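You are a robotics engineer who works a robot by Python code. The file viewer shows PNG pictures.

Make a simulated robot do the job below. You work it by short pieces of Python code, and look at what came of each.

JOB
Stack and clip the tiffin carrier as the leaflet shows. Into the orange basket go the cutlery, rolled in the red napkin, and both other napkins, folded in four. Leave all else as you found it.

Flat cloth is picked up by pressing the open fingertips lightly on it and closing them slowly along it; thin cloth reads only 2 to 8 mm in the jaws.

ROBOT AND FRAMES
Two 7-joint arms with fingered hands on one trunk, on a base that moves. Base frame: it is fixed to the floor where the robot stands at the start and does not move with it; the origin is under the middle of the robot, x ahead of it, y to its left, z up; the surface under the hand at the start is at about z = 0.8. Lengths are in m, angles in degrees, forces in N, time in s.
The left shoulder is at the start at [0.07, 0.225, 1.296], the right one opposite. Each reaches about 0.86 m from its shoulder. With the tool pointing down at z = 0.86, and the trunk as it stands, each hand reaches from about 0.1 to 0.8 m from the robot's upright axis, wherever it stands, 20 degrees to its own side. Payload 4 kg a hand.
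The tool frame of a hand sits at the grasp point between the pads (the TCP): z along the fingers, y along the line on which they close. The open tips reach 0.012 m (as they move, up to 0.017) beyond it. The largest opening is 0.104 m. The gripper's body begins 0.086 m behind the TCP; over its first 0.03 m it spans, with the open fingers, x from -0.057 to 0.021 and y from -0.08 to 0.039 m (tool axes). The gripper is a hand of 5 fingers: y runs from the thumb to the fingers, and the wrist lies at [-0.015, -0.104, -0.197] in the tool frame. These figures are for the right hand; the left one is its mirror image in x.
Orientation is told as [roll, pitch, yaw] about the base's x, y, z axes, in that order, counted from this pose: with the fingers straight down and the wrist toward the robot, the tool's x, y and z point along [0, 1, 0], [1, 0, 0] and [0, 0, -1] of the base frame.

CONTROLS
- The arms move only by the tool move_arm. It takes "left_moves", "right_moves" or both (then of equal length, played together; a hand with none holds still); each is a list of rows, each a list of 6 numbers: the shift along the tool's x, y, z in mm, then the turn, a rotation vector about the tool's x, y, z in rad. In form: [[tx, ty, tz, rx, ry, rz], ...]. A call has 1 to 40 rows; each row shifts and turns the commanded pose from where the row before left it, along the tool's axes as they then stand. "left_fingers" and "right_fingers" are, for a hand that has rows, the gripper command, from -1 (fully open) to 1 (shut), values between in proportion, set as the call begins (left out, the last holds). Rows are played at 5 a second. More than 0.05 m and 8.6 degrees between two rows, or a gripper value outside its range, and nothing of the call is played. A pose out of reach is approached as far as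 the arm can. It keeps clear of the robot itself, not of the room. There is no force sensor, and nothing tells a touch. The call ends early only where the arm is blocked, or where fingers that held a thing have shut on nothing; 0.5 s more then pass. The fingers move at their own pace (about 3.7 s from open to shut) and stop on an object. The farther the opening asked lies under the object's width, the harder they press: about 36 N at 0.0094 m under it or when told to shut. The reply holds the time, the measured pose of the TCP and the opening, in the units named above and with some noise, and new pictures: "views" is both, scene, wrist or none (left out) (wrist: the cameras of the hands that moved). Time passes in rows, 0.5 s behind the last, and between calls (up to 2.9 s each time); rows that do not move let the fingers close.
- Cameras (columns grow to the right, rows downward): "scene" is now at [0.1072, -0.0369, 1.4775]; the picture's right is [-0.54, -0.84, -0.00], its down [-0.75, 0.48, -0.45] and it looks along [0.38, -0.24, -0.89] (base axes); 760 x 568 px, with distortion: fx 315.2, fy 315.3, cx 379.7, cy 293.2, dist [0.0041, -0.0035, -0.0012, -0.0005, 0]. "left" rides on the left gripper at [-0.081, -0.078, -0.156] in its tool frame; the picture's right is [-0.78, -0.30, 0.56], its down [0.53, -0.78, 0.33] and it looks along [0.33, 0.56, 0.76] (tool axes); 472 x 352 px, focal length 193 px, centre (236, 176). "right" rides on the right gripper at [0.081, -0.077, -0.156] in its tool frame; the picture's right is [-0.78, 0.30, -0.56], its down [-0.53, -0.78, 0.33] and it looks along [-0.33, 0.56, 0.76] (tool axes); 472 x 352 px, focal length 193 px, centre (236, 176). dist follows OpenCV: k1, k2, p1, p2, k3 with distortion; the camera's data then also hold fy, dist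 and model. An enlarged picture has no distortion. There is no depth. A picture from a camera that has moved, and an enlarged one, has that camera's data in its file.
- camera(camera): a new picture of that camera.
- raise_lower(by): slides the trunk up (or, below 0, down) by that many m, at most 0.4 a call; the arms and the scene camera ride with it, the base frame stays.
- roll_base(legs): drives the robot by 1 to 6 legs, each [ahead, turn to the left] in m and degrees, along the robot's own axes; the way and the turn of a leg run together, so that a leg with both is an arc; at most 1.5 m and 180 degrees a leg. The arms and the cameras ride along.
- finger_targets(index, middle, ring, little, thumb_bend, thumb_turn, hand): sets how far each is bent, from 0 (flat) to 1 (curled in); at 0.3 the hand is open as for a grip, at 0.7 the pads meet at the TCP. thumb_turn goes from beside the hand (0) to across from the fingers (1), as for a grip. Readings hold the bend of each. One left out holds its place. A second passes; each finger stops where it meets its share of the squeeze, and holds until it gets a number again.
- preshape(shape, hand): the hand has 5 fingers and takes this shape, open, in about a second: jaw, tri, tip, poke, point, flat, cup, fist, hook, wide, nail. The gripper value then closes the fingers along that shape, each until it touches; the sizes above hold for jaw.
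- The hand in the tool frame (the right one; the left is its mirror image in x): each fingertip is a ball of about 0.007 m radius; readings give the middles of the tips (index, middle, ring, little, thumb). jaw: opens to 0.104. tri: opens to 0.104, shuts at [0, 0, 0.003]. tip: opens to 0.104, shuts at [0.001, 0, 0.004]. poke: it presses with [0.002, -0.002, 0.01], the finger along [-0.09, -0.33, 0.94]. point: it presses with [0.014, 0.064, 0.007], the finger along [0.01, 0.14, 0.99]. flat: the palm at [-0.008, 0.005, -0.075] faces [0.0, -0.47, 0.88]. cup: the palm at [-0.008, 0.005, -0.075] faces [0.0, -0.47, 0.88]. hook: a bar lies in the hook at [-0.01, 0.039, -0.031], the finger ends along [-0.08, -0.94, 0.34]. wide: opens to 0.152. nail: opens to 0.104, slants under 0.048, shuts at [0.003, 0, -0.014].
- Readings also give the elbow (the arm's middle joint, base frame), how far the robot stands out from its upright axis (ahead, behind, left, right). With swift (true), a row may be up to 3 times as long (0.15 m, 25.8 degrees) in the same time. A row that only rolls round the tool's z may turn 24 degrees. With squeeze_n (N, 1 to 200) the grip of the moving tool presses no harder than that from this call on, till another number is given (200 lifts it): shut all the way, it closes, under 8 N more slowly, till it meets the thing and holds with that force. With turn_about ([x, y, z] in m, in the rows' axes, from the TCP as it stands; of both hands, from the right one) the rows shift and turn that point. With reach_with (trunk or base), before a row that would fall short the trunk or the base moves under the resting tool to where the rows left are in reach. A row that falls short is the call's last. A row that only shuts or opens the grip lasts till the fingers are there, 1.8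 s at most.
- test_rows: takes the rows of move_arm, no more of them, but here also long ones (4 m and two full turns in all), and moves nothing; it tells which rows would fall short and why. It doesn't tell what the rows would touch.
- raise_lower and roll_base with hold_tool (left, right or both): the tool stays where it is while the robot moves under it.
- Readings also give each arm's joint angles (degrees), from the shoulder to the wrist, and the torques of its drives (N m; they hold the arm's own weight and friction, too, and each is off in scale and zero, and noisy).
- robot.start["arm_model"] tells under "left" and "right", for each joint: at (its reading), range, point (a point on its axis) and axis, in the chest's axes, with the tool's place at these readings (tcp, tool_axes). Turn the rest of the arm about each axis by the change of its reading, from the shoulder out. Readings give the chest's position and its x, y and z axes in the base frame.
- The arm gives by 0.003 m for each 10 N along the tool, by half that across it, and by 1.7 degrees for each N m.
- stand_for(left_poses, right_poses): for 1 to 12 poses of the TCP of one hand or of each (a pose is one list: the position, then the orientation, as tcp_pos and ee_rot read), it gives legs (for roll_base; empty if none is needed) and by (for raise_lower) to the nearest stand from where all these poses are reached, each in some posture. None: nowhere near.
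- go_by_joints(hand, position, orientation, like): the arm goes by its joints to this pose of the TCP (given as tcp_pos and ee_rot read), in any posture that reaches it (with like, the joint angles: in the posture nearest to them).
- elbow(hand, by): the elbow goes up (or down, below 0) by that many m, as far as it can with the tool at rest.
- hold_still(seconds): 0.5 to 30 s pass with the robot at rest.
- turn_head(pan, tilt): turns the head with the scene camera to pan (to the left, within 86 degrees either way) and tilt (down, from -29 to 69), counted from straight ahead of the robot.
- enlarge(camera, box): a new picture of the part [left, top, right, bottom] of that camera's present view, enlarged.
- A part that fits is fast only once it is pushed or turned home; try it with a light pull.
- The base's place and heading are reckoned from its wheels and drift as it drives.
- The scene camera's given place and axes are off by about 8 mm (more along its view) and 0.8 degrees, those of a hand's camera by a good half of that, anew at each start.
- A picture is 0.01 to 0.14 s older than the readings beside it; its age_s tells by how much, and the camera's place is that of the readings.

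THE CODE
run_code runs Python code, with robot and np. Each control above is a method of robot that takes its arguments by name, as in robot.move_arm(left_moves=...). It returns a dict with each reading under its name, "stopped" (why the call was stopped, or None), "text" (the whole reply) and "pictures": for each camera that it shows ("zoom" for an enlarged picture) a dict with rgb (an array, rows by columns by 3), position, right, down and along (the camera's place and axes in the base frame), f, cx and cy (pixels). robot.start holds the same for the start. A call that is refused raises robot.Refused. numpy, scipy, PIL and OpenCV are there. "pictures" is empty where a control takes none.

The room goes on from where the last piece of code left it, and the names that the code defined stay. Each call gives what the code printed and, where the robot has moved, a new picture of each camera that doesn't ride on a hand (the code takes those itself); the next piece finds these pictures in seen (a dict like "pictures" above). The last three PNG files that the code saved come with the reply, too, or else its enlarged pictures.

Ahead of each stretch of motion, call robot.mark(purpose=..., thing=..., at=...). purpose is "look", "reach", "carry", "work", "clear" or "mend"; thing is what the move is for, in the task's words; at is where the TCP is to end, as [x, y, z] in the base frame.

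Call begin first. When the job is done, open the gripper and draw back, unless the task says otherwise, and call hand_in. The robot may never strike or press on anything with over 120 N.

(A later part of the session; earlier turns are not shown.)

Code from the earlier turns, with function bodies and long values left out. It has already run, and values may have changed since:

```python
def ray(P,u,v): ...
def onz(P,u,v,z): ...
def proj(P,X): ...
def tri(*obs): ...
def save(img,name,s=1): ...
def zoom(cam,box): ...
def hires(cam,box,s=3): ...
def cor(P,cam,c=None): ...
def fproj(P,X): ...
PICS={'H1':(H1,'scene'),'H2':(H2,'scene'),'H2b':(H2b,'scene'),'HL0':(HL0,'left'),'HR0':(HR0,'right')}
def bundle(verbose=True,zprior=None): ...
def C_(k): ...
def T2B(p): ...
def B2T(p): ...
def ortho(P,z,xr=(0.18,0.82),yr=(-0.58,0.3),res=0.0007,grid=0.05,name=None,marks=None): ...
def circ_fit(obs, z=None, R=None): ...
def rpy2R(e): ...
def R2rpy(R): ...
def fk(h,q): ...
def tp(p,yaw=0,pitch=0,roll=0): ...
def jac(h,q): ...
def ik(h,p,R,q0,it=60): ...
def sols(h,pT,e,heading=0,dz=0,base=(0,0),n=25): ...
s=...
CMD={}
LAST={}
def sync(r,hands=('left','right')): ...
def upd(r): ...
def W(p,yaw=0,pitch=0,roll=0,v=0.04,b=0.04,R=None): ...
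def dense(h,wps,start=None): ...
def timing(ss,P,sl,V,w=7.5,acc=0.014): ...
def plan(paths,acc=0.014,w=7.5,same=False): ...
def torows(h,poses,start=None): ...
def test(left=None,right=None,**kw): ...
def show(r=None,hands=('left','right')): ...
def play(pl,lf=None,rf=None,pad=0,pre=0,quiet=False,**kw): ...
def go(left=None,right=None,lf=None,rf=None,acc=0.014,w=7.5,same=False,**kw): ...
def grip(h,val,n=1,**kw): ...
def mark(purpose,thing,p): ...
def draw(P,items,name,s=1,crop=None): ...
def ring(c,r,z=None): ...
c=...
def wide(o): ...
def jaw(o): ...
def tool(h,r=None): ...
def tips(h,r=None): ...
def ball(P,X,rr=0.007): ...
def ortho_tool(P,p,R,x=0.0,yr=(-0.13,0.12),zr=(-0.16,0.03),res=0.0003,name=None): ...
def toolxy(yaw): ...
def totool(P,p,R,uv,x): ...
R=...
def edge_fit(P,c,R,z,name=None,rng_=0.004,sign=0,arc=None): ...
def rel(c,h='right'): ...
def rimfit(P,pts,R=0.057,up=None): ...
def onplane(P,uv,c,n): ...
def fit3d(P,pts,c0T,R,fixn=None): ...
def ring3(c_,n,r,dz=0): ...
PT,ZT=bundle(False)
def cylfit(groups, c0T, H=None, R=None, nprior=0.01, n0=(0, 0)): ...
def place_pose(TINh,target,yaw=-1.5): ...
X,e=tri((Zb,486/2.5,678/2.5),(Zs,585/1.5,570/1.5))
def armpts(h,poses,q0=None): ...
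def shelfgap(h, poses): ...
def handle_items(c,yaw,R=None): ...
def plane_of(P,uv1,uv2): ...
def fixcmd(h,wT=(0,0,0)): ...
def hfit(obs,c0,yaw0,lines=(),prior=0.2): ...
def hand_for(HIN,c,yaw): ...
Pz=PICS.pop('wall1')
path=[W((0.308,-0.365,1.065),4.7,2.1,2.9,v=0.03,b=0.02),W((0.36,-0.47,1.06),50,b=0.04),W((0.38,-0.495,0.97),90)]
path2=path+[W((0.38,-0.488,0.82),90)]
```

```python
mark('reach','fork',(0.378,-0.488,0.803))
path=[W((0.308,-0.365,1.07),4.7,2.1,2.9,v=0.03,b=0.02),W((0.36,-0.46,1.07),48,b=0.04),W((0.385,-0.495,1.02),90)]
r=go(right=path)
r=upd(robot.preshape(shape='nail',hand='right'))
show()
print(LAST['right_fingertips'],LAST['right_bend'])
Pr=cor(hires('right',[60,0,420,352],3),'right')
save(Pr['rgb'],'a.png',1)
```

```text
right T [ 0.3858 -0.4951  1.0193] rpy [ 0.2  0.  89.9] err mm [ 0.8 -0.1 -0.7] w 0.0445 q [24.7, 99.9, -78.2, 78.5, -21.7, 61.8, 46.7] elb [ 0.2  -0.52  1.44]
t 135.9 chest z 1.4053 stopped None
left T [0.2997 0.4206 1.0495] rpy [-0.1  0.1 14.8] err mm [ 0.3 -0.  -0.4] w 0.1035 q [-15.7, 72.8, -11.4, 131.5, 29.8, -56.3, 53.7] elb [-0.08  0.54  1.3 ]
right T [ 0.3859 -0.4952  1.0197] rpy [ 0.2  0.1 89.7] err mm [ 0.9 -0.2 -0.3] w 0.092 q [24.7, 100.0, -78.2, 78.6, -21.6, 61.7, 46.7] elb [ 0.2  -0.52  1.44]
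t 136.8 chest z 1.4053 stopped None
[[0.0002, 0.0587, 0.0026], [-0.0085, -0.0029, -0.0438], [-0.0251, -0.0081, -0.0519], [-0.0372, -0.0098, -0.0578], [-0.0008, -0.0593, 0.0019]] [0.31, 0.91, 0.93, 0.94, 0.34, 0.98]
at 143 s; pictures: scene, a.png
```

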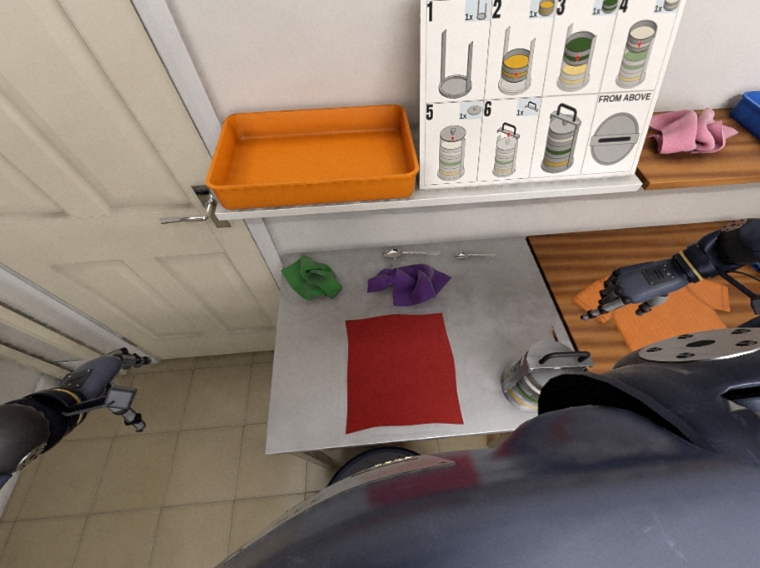

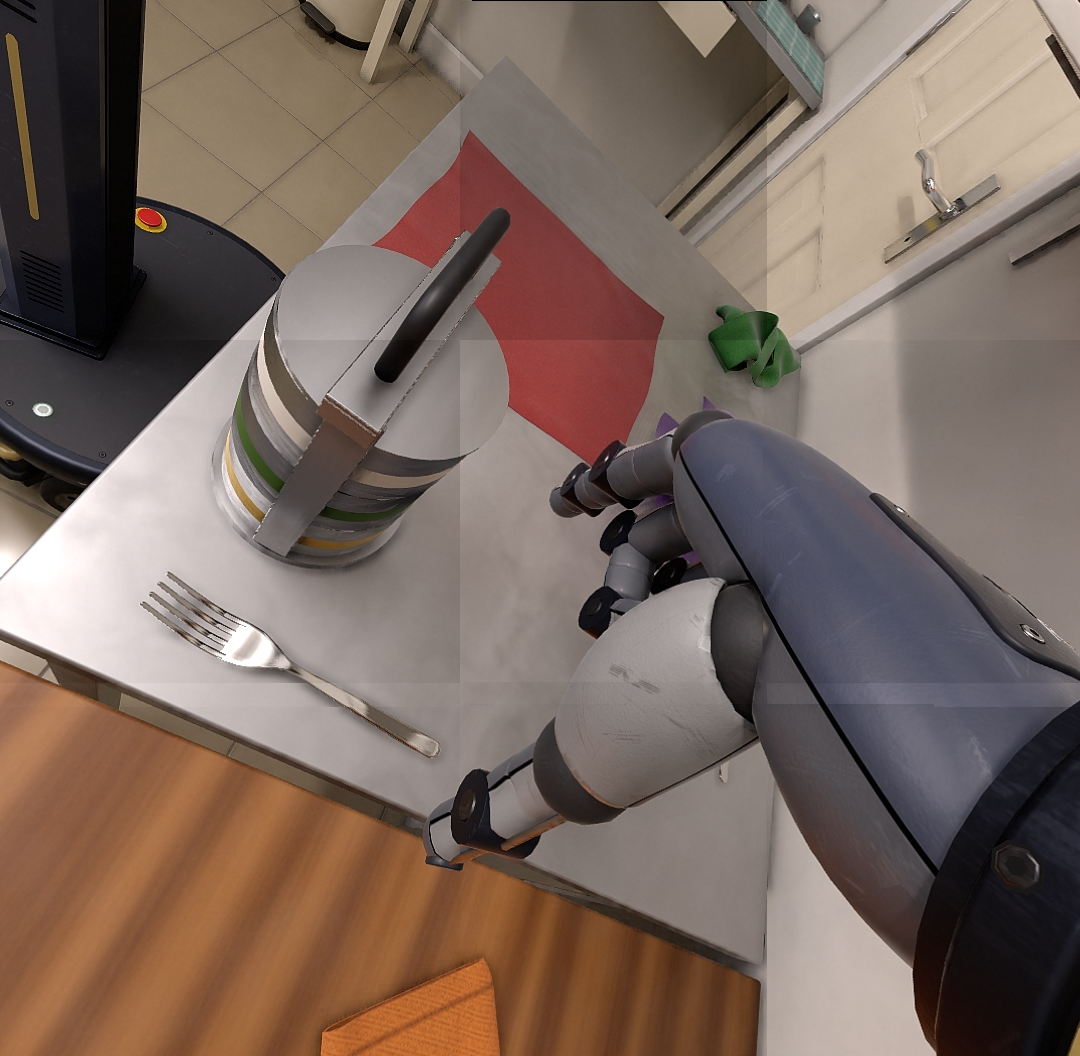

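```python
PICS['HRf']=(Pr,None)
o=ortho(Pr,0.803,xr=(0.22,0.50),yr=(-0.56,-0.40),res=0.00025,grid=0.02,name='a.png')
o=ortho(C_('H1'),0.803,xr=(0.22,0.50),yr=(-0.56,-0.40),res=0.00025,grid=0.02,name='b.png')
o=ortho(C_('H2'),0.803,xr=(0.22,0.50),yr=(-0.56,-0.40),res=0.00025,grid=0.02,name='c.png')
from PIL import Image
ims=[Image.open(n) for n in ['a.png','b.png','c.png']]
Wd=sum(i.width for i in ims); im=Image.new('RGB',(Wd,ims[0].height)); x=0
for i in ims: im.paste(i,(x,0)); x+=i.width
import os
for n in ['a.png','b.png','c.png']: os.remove(n)
im.save('d.png')
PICS.pop('HRf'); KEEP={'fork_r':Pr}
for uv in [(762,962),(799,352),(770,880)]:
    print(uv, np.round(B2T(onz(Pr,*uv,ZT)),3))
print(np.round(B2T(Pr['position']),3))
```

```text
(762, 962) [ 0.802 -0.529  0.799]
(799, 352) [0.794 0.276 0.799]
(770, 880) [ 0.805 -0.468  0.799]
[ 0.306 -0.57   1.174]
at 143 s; pictures: d.png
```

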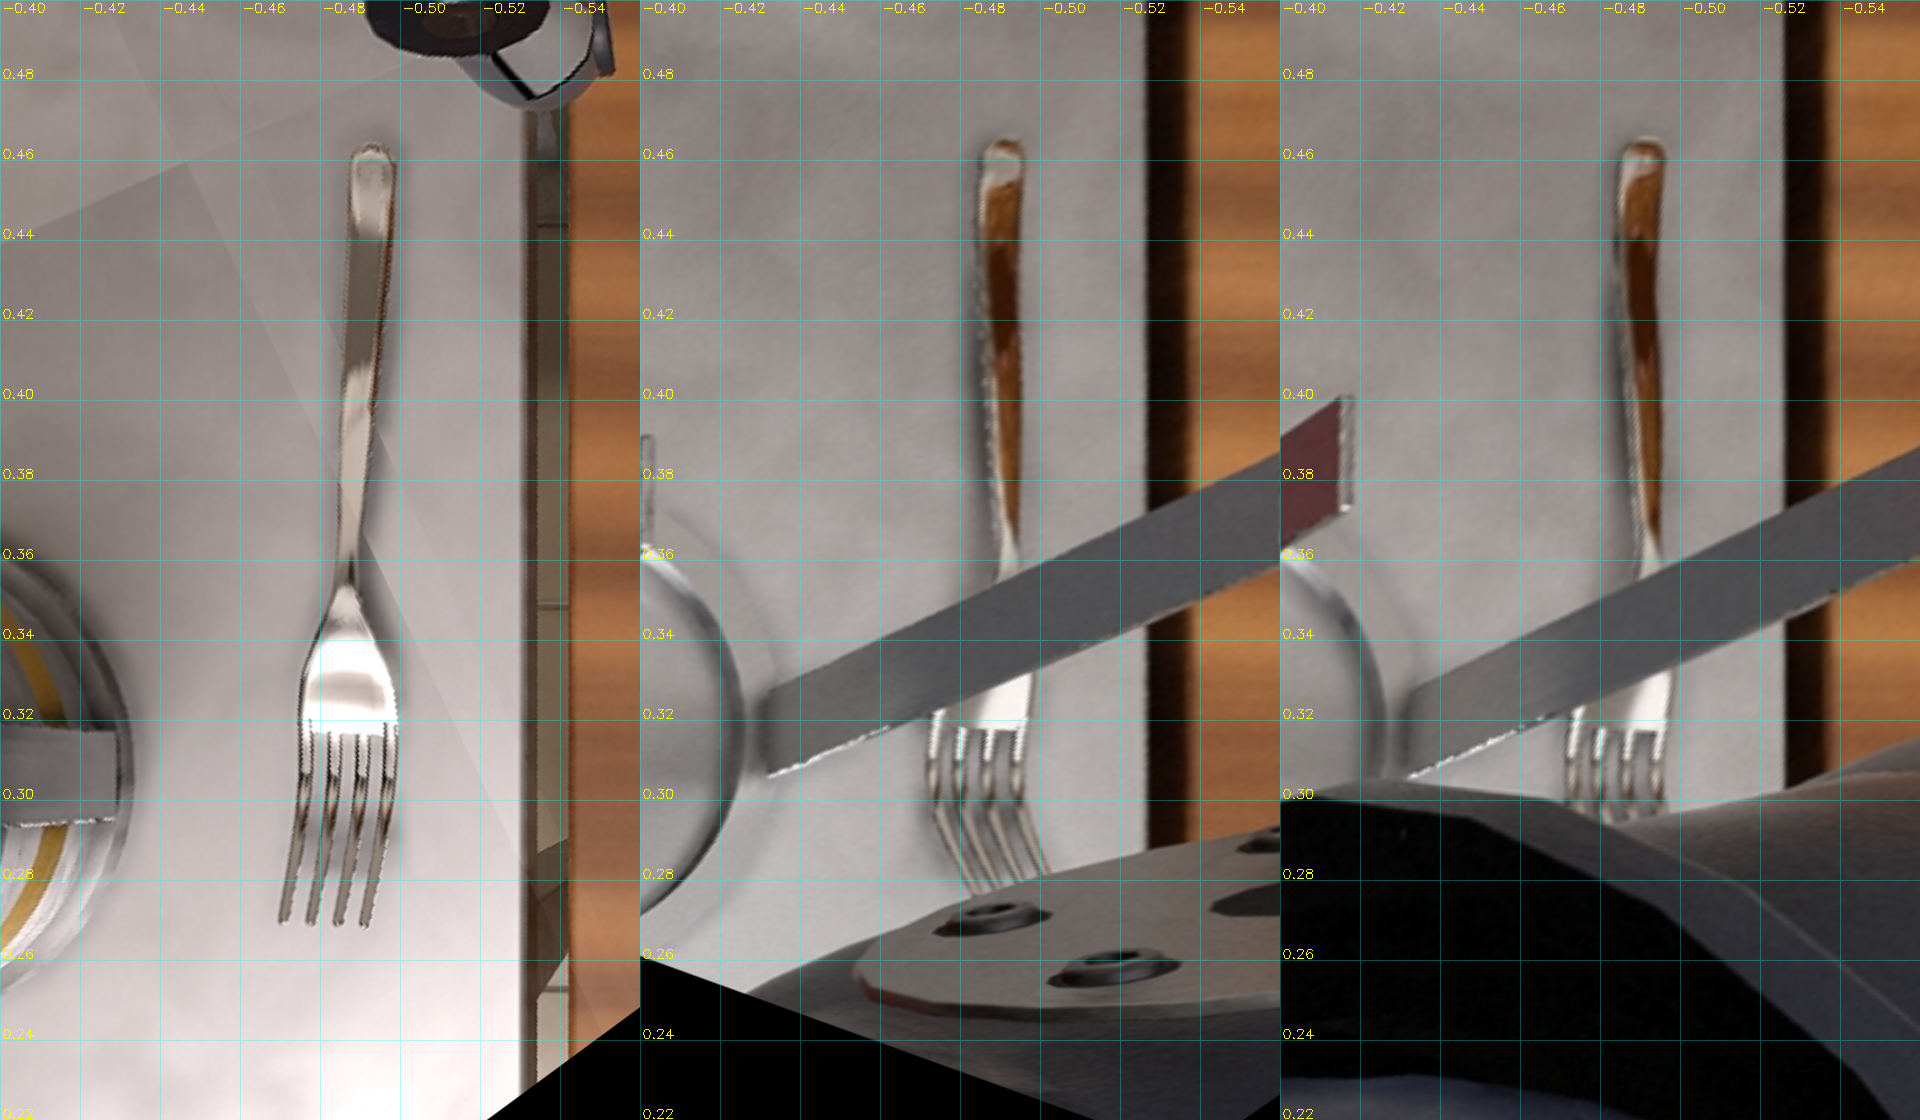

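```python
r=go(right=[W((0.372,-0.490,0.945),87.5,v=0.03)],rf=jaw(0.020),squeeze_n=8)
r=upd(robot.raise_lower(by=-0.10))
show()
print(LAST['right_fingertips'],LAST['right_bend'])
print({h:(np.round(B2T(CMD[h][0]),4)) for h in CMD})
import dis
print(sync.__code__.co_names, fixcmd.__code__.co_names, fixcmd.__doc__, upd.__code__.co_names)
```

```text
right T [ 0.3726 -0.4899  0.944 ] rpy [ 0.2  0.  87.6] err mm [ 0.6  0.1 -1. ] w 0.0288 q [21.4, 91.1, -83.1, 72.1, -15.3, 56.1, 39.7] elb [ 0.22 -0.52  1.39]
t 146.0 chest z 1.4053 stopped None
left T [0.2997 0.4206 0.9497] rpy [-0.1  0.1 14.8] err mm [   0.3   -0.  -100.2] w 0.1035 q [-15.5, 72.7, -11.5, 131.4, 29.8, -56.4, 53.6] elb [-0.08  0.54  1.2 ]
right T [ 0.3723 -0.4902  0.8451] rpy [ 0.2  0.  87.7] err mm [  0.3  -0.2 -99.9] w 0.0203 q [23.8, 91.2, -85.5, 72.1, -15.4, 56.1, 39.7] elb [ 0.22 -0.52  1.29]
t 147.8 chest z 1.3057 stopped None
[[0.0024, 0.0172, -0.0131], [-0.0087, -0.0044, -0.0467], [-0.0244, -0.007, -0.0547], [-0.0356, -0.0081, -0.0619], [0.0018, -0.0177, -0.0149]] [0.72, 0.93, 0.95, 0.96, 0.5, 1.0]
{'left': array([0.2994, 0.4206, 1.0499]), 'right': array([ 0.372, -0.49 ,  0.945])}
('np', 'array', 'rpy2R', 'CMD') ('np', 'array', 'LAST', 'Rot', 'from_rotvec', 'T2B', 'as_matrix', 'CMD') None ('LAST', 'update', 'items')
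at 148 s; pictures: scene
```

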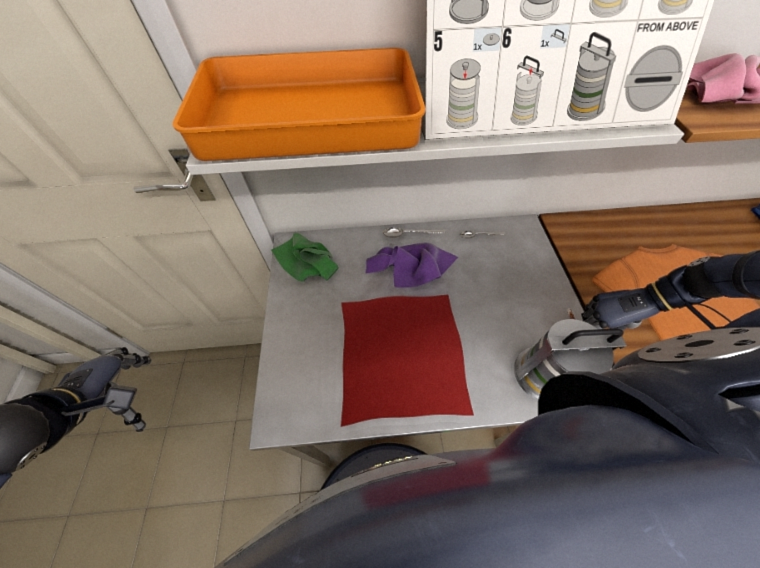

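```python
for h in CMD: CMD[h]=(CMD[h][0]+np.array([0,0,-0.0998]),CMD[h][1])
Pr2=cor(hires('right',[100,60,340,300],4),'right')
KEEP['fork_r2']=Pr2
T=tips('right'); print(np.round(T,4))
line=np.array([T2B(np.array([x,-0.4885-(x-0.368)*0.044,0.808])) for x in np.linspace(0.35,0.40,11)])
draw(Pr2,[(line,(255,0,0))],'a.png',1)
o=ortho(Pr2,0.808,xr=(0.26,0.48),yr=(-0.54,-0.43),res=0.00025,grid=0.02,name='b.png')
```

```text
[[ 0.2327 -0.554   0.8582]
 [ 0.2368 -0.578   0.8918]
 [ 0.251  -0.5852  0.8997]
 [ 0.2614 -0.5897  0.9069]
 [ 0.2227 -0.5874  0.86  ]]
at 148 s; pictures: a.png, b.png
```

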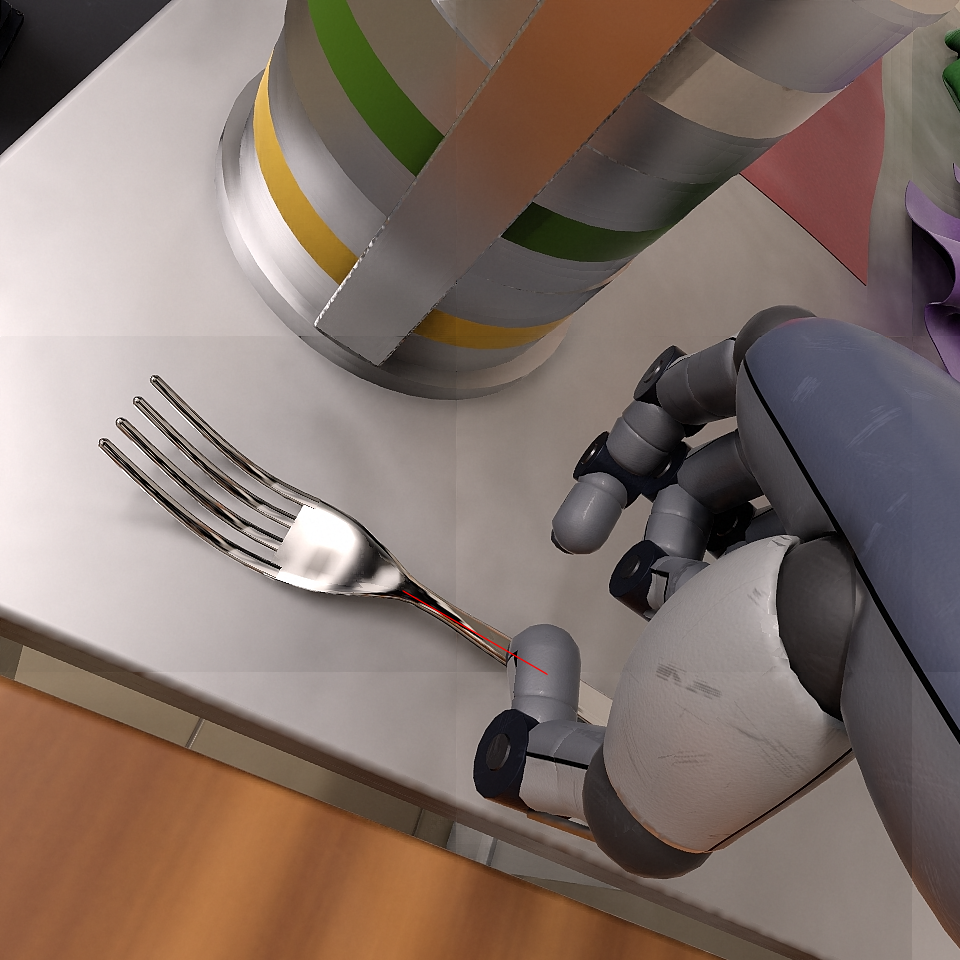

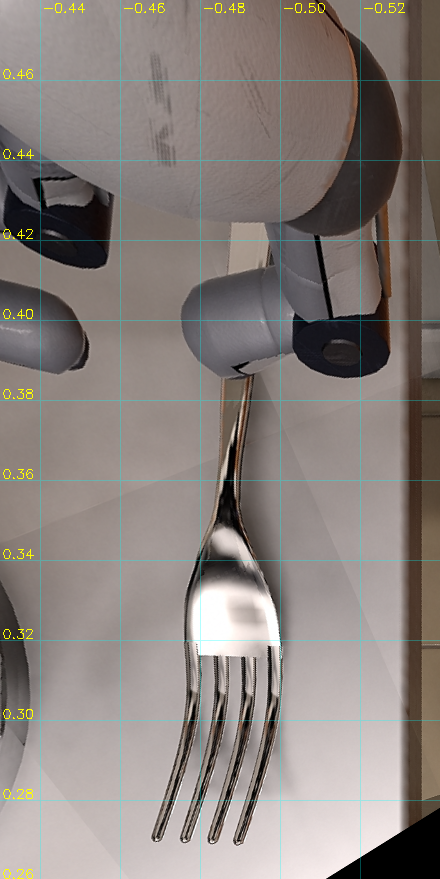

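```python
r=go(right=[W((0.370,-0.4888,0.812),87.5,v=0.02,b=0.005),W((0.370,-0.4888,0.7935),87.5,v=0.008)])
r=grip('right',1,n=2,squeeze_n=8)
print(LAST['right_fingertips'],LAST['right_width'])
mark('carry','fork',(0.445,-0.062,0.797))
r=go(right=[W((0.370,-0.4888,0.825),87.5,v=0.008)])
print(LAST['right_fingertips'],LAST['right_width'])
Pr3=cor(hires('right',[100,60,340,300],4),'right'); save(Pr3['rgb'],'a.png',1)
```

```text
right T [ 0.3707 -0.4892  0.7932] rpy [ 0.2 -0.1 87.7] err mm [ 0.7 -0.4 -0.3] w 0.0205 q [21.2, 82.8, -86.4, 62.9, -12.3, 56.2, 35.3] elb [ 0.23 -0.51  1.25]
t 149.4 chest z 1.3058 stopped None
right T [ 0.3708 -0.4894  0.7924] rpy [ 0.2  0.  87.7] err mm [ 0.8 -0.6 -1.1] w 0.0 q [21.2, 82.7, -86.4, 62.9, -12.3, 56.1, 35.3] elb [ 0.23 -0.51  1.25]
t 151.3 chest z 1.3057 stopped None
[[0.005, 0.003, -0.0154], [-0.0078, -0.0031, -0.0543], [-0.0246, -0.0069, -0.0622], [-0.036, -0.0081, -0.0684], [0.0034, -0.0082, -0.0169]] 0.0
right T [ 0.3707 -0.4892  0.8248] rpy [ 0.2  0.  87.7] err mm [ 0.7 -0.4 -0.2] w 0.0 q [22.2, 88.2, -85.4, 69.3, -14.1, 55.6, 37.9] elb [ 0.23 -0.51  1.28]
t 152.8 chest z 1.3057 stopped None
[[0.0041, 0.0028, -0.0136], [-0.0081, -0.0024, -0.0567], [-0.025, -0.0044, -0.0628], [-0.0372, -0.0071, -0.0692], [0.0031, -0.0082, -0.0158]] 0.0
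at 153 s; pictures: scene, a.png
```

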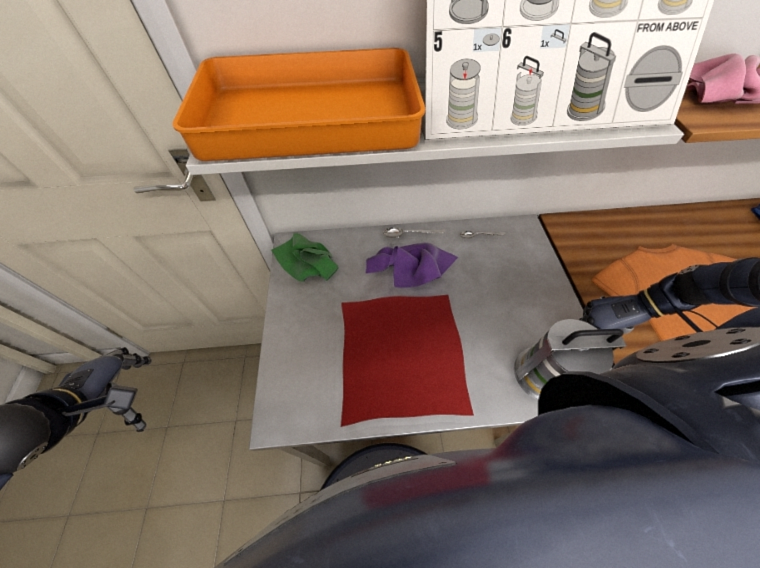

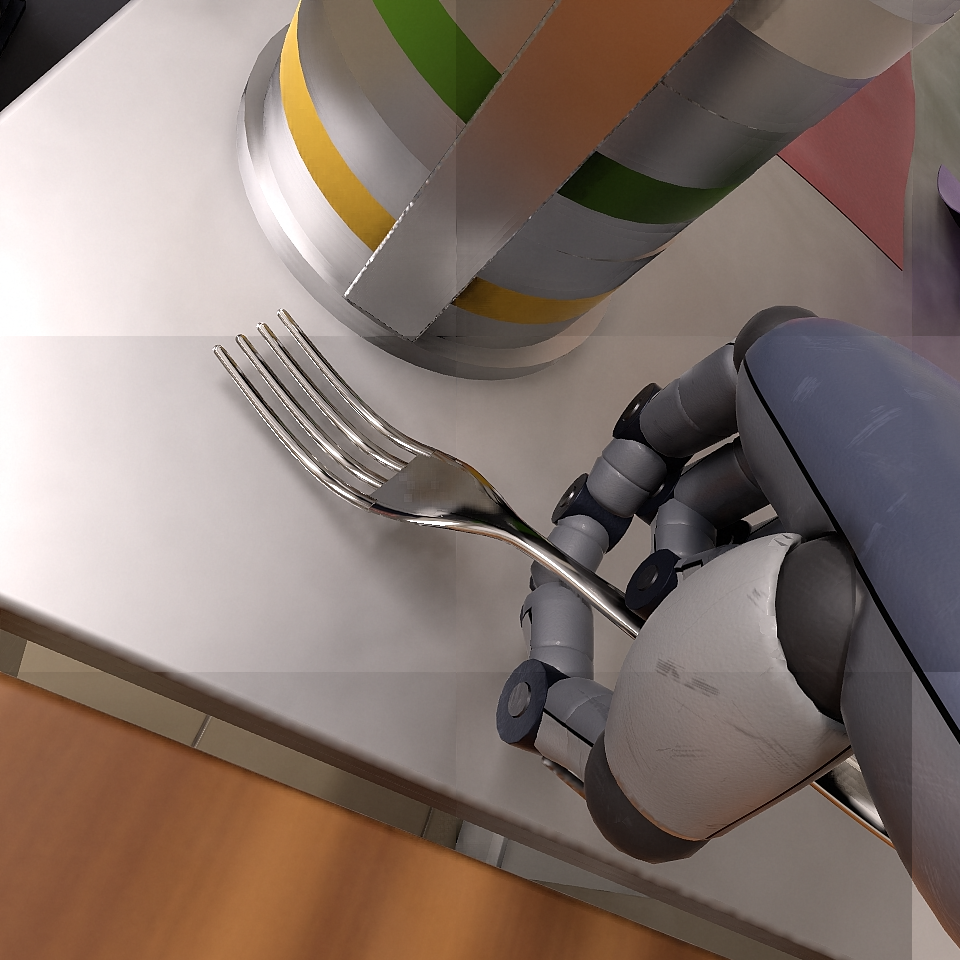

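```python
Pr3=cor(hires('right',[120,100,380,330],4),'right'); save(Pr3['rgb'],'a.png',1)
Ps=cor(zoom('scene',[530,270,650,360]),'scene'); save(Ps['rgb'],'b.png',1.3)
print(np.round(B2T(Pr3['position']),4))
```

```text
[ 0.2878 -0.5606  0.979 ]
at 153 s; pictures: a.png, b.png
```

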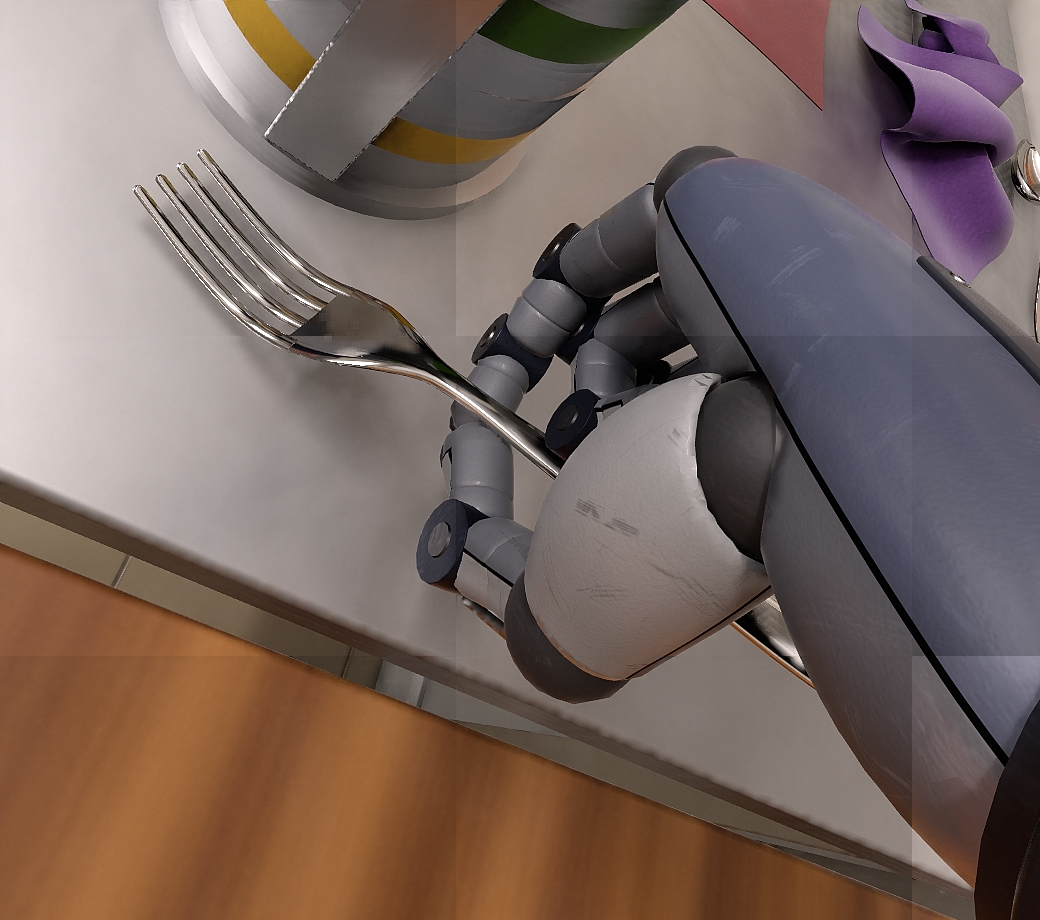

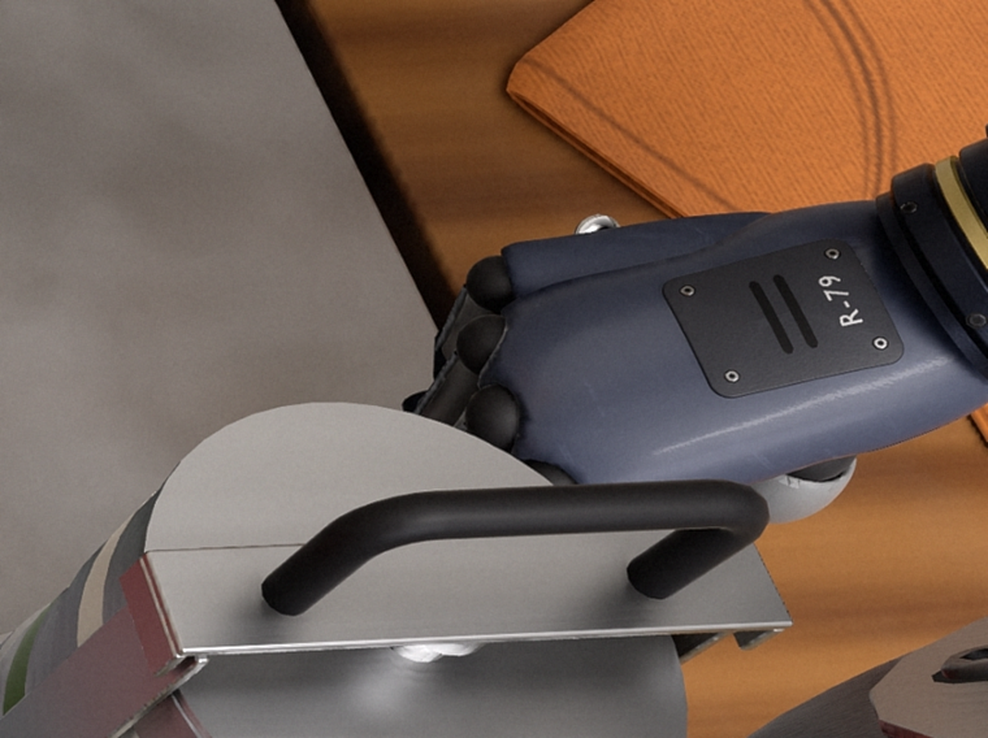

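```python
from scipy.optimize import least_squares
from scipy.spatial.transform import Rotation as Rot
# fork model from two earlier views
def bp(P,xy,z): return T2B(np.array([xy[0],xy[1],z]))
def triT(items):
    A=np.zeros((3,3)); b=np.zeros(3)
    for c,p in items:
        d=(p-c)/np.linalg.norm(p-c); M=np.eye(3)-np.outer(d,d); A+=M; b+=M@c
    return np.linalg.solve(A,b)
M=np.array([[0.2705,-0.4742,0.815],[0.2695,-0.4935,0.815],[0.3185,-0.4765,0.802],[0.3178,-0.4995,0.802],[0.356,-0.4885,0.811]])
uv=np.array([[201,153],[137,189],[338,294],[290,341],[440,374]],float)
def res(x):
    R=Rot.from_rotvec(x[:3]).as_matrix(); c=np.array([0.368,-0.4885,0.81])
    X=(M-c)@R.T+c+x[3:]
    return np.concatenate([np.array(proj(Pr3,T2B(p)))[:2]-u for p,u in zip(X,uv)])
s=least_squares(res,[0,-0.4,0,0,0,0.03]); print(np.degrees(s.x[:3]),s.x[3:],np.round(s.fun,1))
R=Rot.from_rotvec(s.x[:3]).as_matrix(); c=np.array([0.368,-0.4885,0.81])
M2=np.vstack([M,[0.463,-0.493,0.802]])
X=(M2-c)@R.T+c+s.x[3:]; print(np.round(X,4)); print(proj(Pr3,T2B(X[-1])))
print(np.round([B2T(t) for t in tips('right')],4))
```

```text
Traceback (most recent call last):
  File "code105", line 16, in <module>
    s=least_squares(res,[0,-0.4,0,0,0,0.03]); print(np.degrees(s.x[:3]),s.x[3:],np.round(s.fun,1))
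ValueError: `f0` passed has more than 1 dimension.
at 153 s; pictures: none, as the robot has not moved
```

```python
def pj(P,X): return np.array(proj(P,X)).reshape(-1)[:2]
def res(x):
    R=Rot.from_rotvec(x[:3]).as_matrix(); c=np.array([0.368,-0.4885,0.81])
    X=(M-c)@R.T+c+x[3:]
    return np.concatenate([pj(Pr3,T2B(p))-u for p,u in zip(X,uv)])
s=least_squares(res,[0,-0.4,0,0,0,0.03]); print(np.degrees(s.x[:3]),s.x[3:],np.round(s.fun,1))
R=Rot.from_rotvec(s.x[:3]).as_matrix(); c=np.array([0.368,-0.4885,0.81])
M2=np.vstack([M,[0.463,-0.493,0.802]])
X=(M2-c)@R.T+c+s.x[3:]; print(np.round(X,4)); print(pj(Pr3,T2B(X[-1])))
print(np.round([B2T(t) for t in tips('right')],4))
```

```text
[ -8.0696 -18.6428 -14.984 ] [0.0036 0.0114 0.0179] [-2.9  1.9  5.7  0.4 -1.9 -5.2 -6.1  0.4  4.7  2.2]
[[ 0.285  -0.44    0.7988]
 [ 0.2787 -0.4583  0.8003]
 [ 0.3321 -0.4556  0.8028]
 [ 0.3251 -0.4774  0.8047]
 [ 0.3604 -0.4741  0.8248]
 [ 0.4596 -0.5047  0.8525]]
[795.2737 646.0425]
[[ 0.3668 -0.4863  0.8384]
 [ 0.3789 -0.4919  0.8815]
 [ 0.3958 -0.4946  0.8875]
 [ 0.4079 -0.4978  0.8939]
 [ 0.3674 -0.4973  0.8406]]
at 153 s; pictures: none, as the robot has not moved
```

```python
path=[W((0.40,-0.492,0.838),87.5,0,14,v=0.012,b=0.01),W((0.50,-0.47,0.845),70,0,18,v=0.025,b=0.04),W((0.52,-0.30,0.845),25,0,18,v=0.03,b=0.05),W((0.45,-0.07,0.835),15,0,18,v=0.03)]
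pl=plan({'right':path})
print(type(pl), pl.keys() if hasattr(pl,'keys') else len(pl))
x=pl['right']; print(type(x),len(x), type(x[0]), len(x[0]))
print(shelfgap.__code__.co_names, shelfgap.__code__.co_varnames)
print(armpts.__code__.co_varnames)
```

```text
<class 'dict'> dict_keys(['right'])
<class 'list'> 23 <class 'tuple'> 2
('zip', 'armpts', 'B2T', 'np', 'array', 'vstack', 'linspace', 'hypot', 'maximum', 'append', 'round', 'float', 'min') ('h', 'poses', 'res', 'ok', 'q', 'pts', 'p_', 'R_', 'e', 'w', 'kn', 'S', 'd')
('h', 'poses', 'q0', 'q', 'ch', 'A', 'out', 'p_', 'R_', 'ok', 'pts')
at 153 s; pictures: none, as the robot has not moved
```

```python
a=armpts('right',pl['right'])
print(len(a), [type(v) for v in a[0]], np.array(a[0][2]).shape)
print(np.round([B2T(p) for p in a[0][2]],3)); print(np.round(B2T(np.array(LAST['right_elbow'])),3))
```

```text
23 [<class 'bool'>, <class 'numpy.ndarray'>, <class 'numpy.ndarray'>] (7, 3)
[[ 0.108 -0.131  1.306]
 [ 0.127 -0.199  1.306]
 [ 0.155 -0.293  1.301]
 [ 0.23  -0.511  1.273]
 [ 0.284 -0.551  1.197]
 [ 0.396 -0.595  1.024]
 [ 0.395 -0.562  0.98 ]]
[ 0.226 -0.512  1.278]
at 153 s; pictures: none, as the robot has not moved
```

```python
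def body_spheres(h,p_,R_,pts):
    sx=1 if h=='right' else -1
    e=B2T(pts[3]); w=B2T(pts[5]); S=[]
    for t in np.linspace(0,1,8): S.append((w+(e-w)*t,0.04+0.015*t,'forearm'))
    for v,r_,n in [((0.081,-0.077,-0.156),0.024,'cam'),((0.045,-0.09,-0.165),0.012,'cam'),((-0.015,-0.05,-0.135),0.04,'hand'),((-0.015,0.005,-0.09),0.038,'hand'),((0.0,0.035,-0.05),0.018,'knuckle'),((-0.042,0.03,-0.05),0.018,'knuckle'),((0.01,-0.04,-0.06),0.02,'thumb')]:
        S.append((B2T(p_+R_@(np.array(v)*[sx,1,1])),r_,n))
    return S
def gaps(h,poses):
    out={}
    for (ok,q,pts),(p_,R_) in zip(armpts(h,poses),poses):
        for c,r_,n in body_spheres(h,p_,R_,pts):
            dr=np.hypot(c[0]-0.307,c[1]+0.368)
            d1=np.hypot(max(dr-0.068,0),max(c[2]-0.985,0))-r_
            d2=np.linalg.norm([max(abs(c[0]-0.307)-0.015,0),max(abs(c[1]+0.368)-0.06,0),max(c[2]-1.032,0)])-r_
            ds=np.linalg.norm([max(0.567-c[0],0),max(c[1]-0.28,0),max(1.178-c[2],0,c[2]-1.27)])-r_
            for k,d in (('carrier',min(d1,d2)),('shelf',ds),('wall',0.81-c[0]-r_),('table',c[2]-r_-ZT)):
                if k not in out or d<out[k][0]: out[k]=(round(float(d),3),n)
        if not ok: out['ik']=False
    return out
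print(gaps('right',pl['right']))
t_=test(right=path)
r=go(right=[W((0.40,-0.492,0.838),87.5,0,14,v=0.012,b=0.01),W((0.44,-0.485,0.845),82,0,18,v=0.015)],acc=0.008)
Pr4=cor(hires('right',[100,60,380,330],3),'right'); save(Pr4['rgb'],'a.png',1)
```

```text
{'carrier': (0.027, 'knuckle'), 'shelf': (0.103, 'forearm'), 'wall': (0.22, 'knuckle'), 'table': (0.053, 'knuckle')}
23 rows: every row is in reach
right fingertips at the last pose, as now bent (base frame): [[0.419, -0.187, 0.848], [0.413, -0.211, 0.884], [0.411, -0.229, 0.885], [0.409, -0.243, 0.887], [0.408, -0.189, 0.849]]
right T [ 0.4407 -0.4848  0.8439] rpy [18.1  0.4 82.3] err mm [ 0.7  0.2 -1.1] w 0.0 q [37.6, 71.7, -80.9, 41.0, -35.9, 82.0, 66.6] elb [ 0.28 -0.47  1.21]
t 154.5 chest z 1.3057 stopped None
at 155 s; pictures: scene, a.png
```

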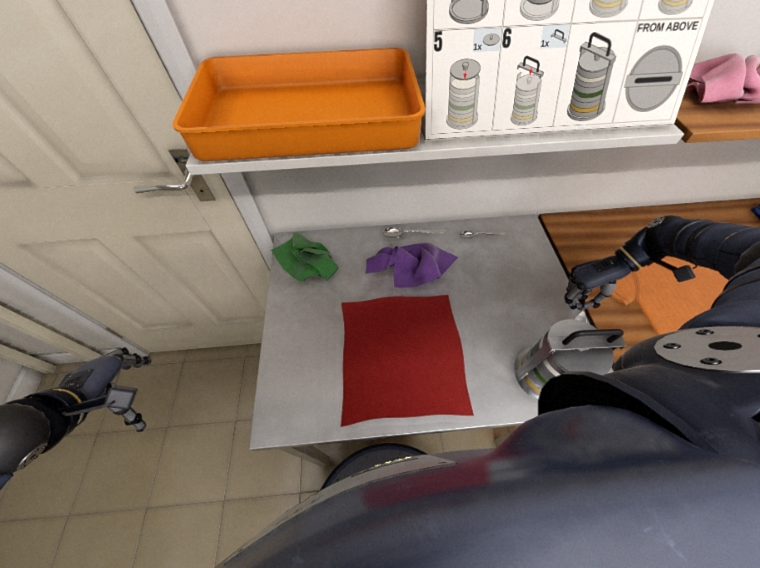

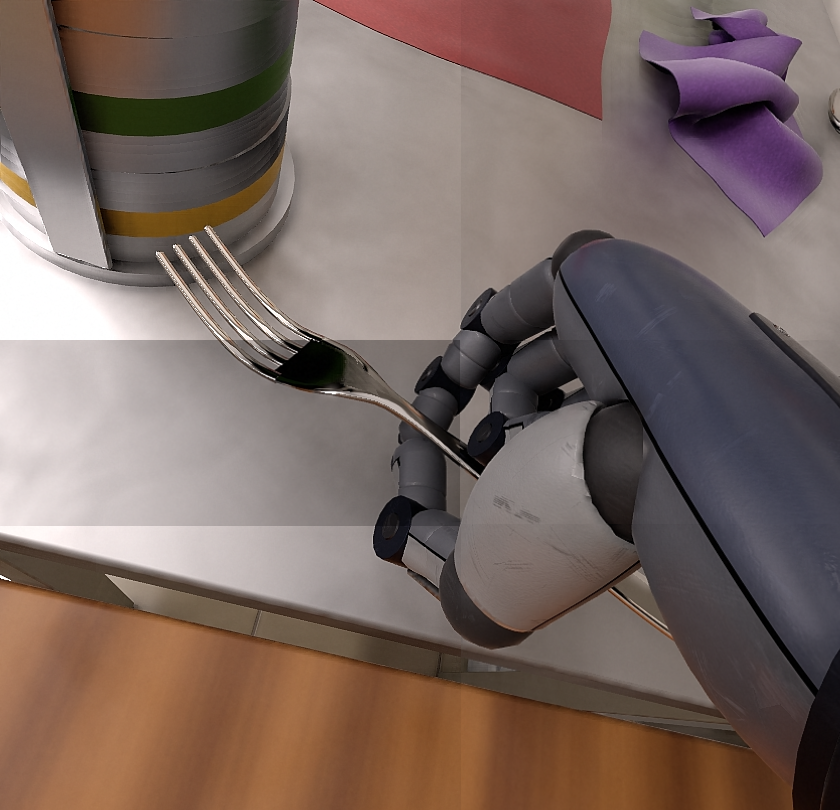

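```python
path=[W((0.50,-0.465,0.847),68,0,18,v=0.022,b=0.04),W((0.51,-0.30,0.847),28,0,18,v=0.03,b=0.06),W((0.448,-0.062,0.835),18,0,18,v=0.03)]
print(gaps('right',plan({'right':path})['right']))
r=go(right=path,acc=0.008,w=6)
Ps=cor(hires('scene',[320,270,500,420],5),'scene')
Pr4=cor(hires('right',[100,60,380,330],3),'right'); save(Pr4['rgb'],'a.png',1); save(Ps['rgb'],'b.png',1)
```

```text
{'carrier': (0.03, 'forearm'), 'shelf': (0.1, 'forearm'), 'wall': (0.226, 'knuckle'), 'table': (0.053, 'knuckle')}
right T [ 0.4478 -0.0619  0.8332] rpy [17.9  0.4 18.3] err mm [-0.2  0.1 -1.8] w 0.0 q [69.8, 54.0, -126.9, 114.2, -7.3, -39.1, 124.4] elb [ 0.38 -0.4   1.22]
t 159.5 chest z 1.3066 stopped None
at 159 s; pictures: scene, a.png, b.png
```

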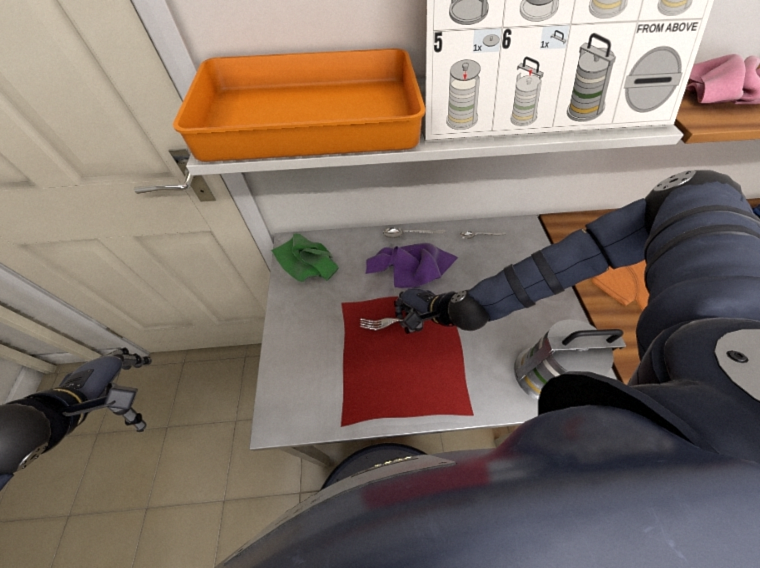

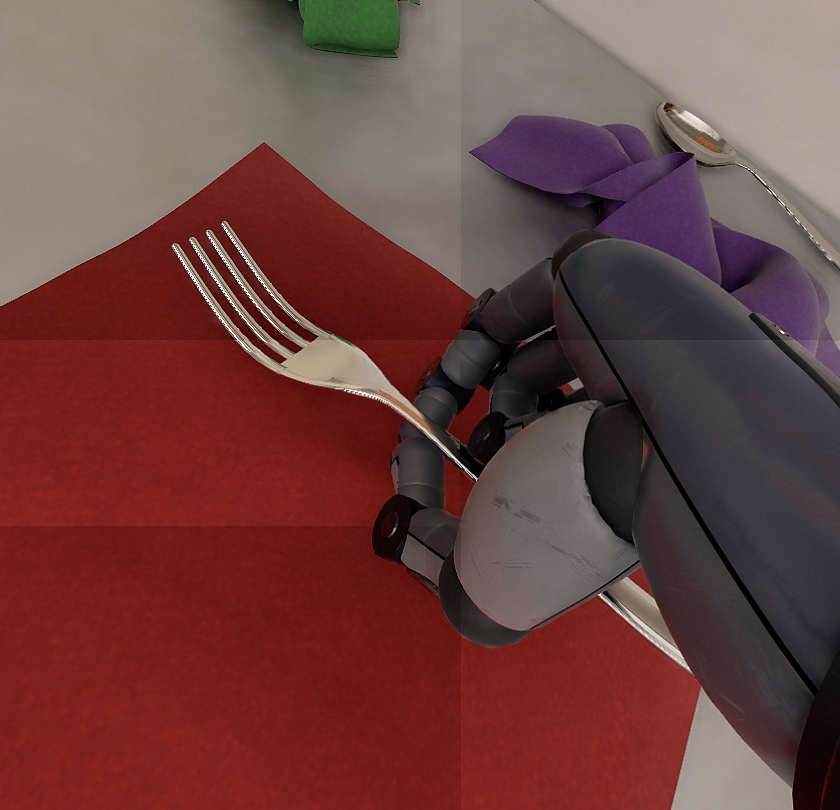

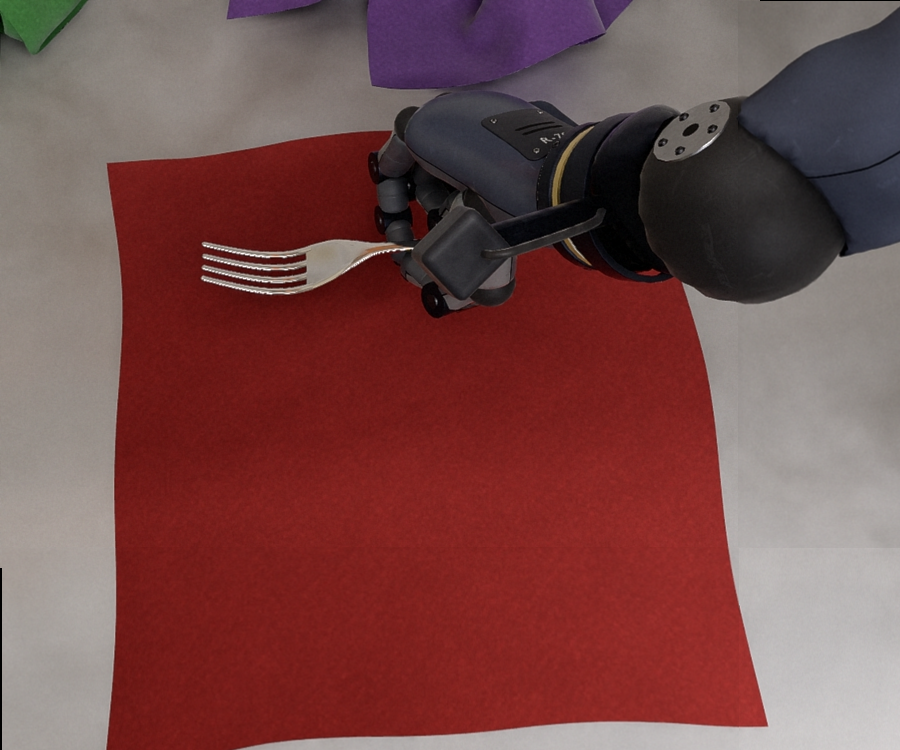

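```python
KEEP['r4']=Pr4; KEEP['s4']=Ps
def tr(P1,uv1,P2,uv2):
    def rr(P,uv):
        p0=P['position']; d=onz(P,uv[0],uv[1],0.5)-p0 if True else None
        return np.array(p0),d/np.linalg.norm(d)
    A=np.zeros((3,3)); b=np.zeros(3); L=[rr(P1,uv1),rr(P2,uv2)]
    for c,d in L:
        Mx=np.eye(3)-np.outer(d,d); A+=Mx; b+=Mx@c
    X=np.linalg.solve(A,b); e=np.linalg.norm(np.cross(X-L[0][0],L[0][1]))*2
    return np.round(B2T(X),4), round(e*1000,1)
for a_,b_ in [((224,224),(203,244)),((175,246),(202,279)),((323,335),(307,246)),((277,372),(307,291)),((400,402),(385,248)),((264,143),(107,163))]:
    print(tr(Pr4,a_,Ps,b_))
print(np.round([B2T(t) for t in tips('right')],4))
Zs=cor(zoom('scene',[375,205,455,265]),'scene'); Zr=cor(zoom('right',[310,80,410,180]),'right')
save(Zs['rgb'],'a.png',1.3); save(Zr['rgb'],'b.png',2)
```

```text
(array([0.4621, 0.0342, 0.8468]), np.float64(0.4))
(array([0.4429, 0.0356, 0.8493]), np.float64(1.0))
(array([ 0.4581, -0.0147,  0.8415]), np.float64(1.6))
(array([ 0.4379, -0.0127,  0.8379]), np.float64(1.2))
(array([ 0.4415, -0.0492,  0.868 ]), np.float64(1.0))
(array([0.5375, 0.083 , 0.8019]), np.float64(0.0))
[[ 0.4507 -0.0613  0.8474]
 [ 0.4534 -0.0865  0.8828]
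 [ 0.4564 -0.1036  0.8844]
 [ 0.4592 -0.1155  0.8876]
 [ 0.4412 -0.0655  0.849 ]]
at 159 s; pictures: a.png, b.png
```

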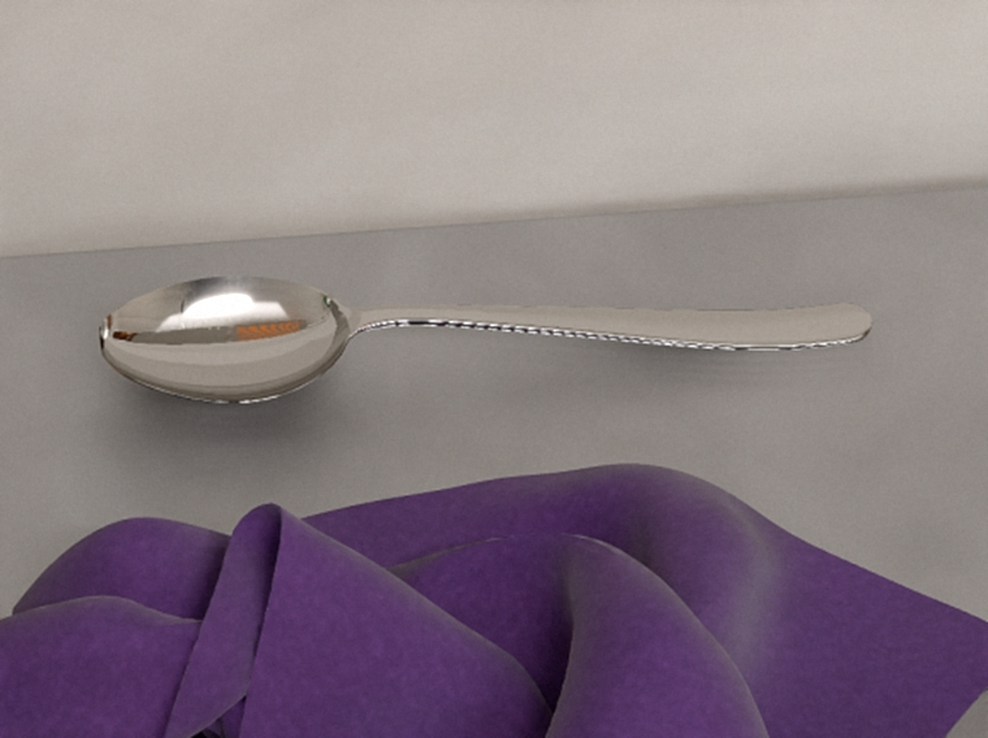

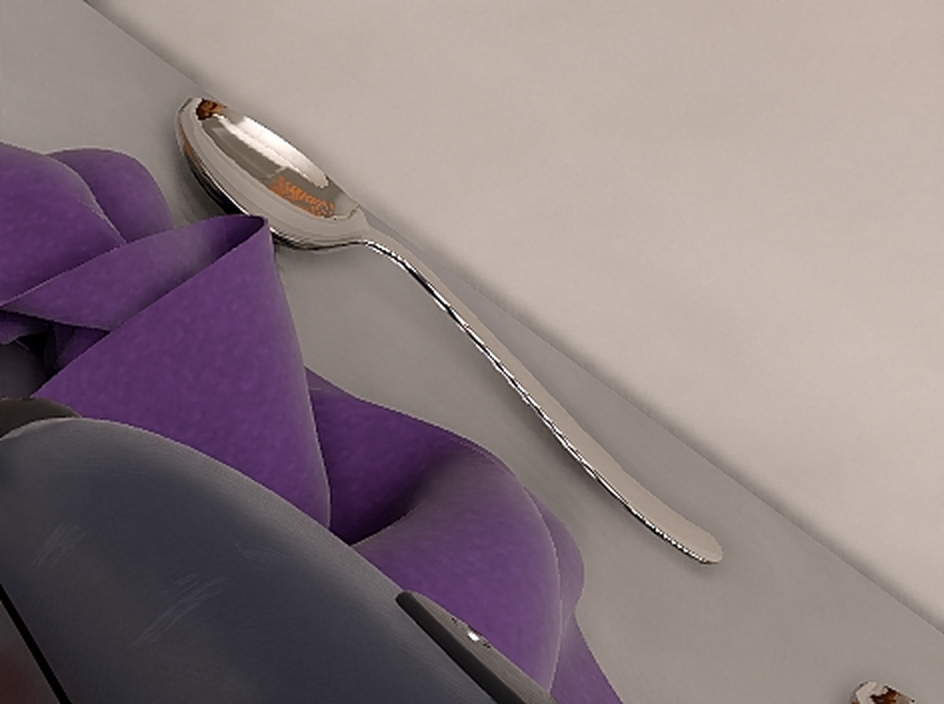

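```python
def rs(p,s): return (p[0]/s,p[1]/s)
for a_,b_ in [((190,98),(100,330)),((366,228),(352,318)),((720,556),(872,320)),((262,216),(272,504))]:
    print(tr(Zr,rs(a_,2),Zs,rs(b_,1.3)))
# centre line of the handle: plane from the scene camera, rays from the hand camera
sc=[(380,317),(420,316),(480,317),(560,321),(640,326),(720,330),(800,328),(860,322)]
hc=[(385,243),(410,262),(450,302),(500,360),(560,432),(620,492),(680,533),(715,553)]
hcf=np.array([np.interp(np.linspace(0,7,141),np.arange(8),np.array(hc)[:,i]) for i in (0,1)]).T
for u in sc:
    best=min([tr(Zr,rs(v,2),Zs,rs(u,1.3)) for v in hcf],key=lambda z:z[1]); print(u,best)
```

```text
(array([ 0.7607, -0.0465,  0.8153]), np.float64(0.5))
(array([ 0.7571, -0.1058,  0.817 ]), np.float64(2.0))
(array([ 0.758 , -0.2345,  0.8026]), np.float64(1.4))
(array([ 0.6784, -0.0772,  0.844 ]), np.float64(0.5))
(380, 317) (array([ 0.7571, -0.1136,  0.8168]), np.float64(0.1))
(420, 316) (array([ 0.757 , -0.1232,  0.8162]), np.float64(0.1))
(480, 317) (array([ 0.7577, -0.1379,  0.8135]), np.float64(0.3))
(560, 321) (array([ 0.7592, -0.1581,  0.8086]), np.float64(0.0))
(640, 326) (array([ 0.7605, -0.1781,  0.8035]), np.float64(0.6))
(720, 330) (array([ 0.7597, -0.1985,  0.8006]), np.float64(0.5))
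(800, 328) (array([ 0.7578, -0.2177,  0.8014]), np.float64(0.2))
(860, 322) (array([ 0.7566, -0.2317,  0.8034]), np.float64(0.2))
at 159 s; pictures: none, as the robot has not moved
```

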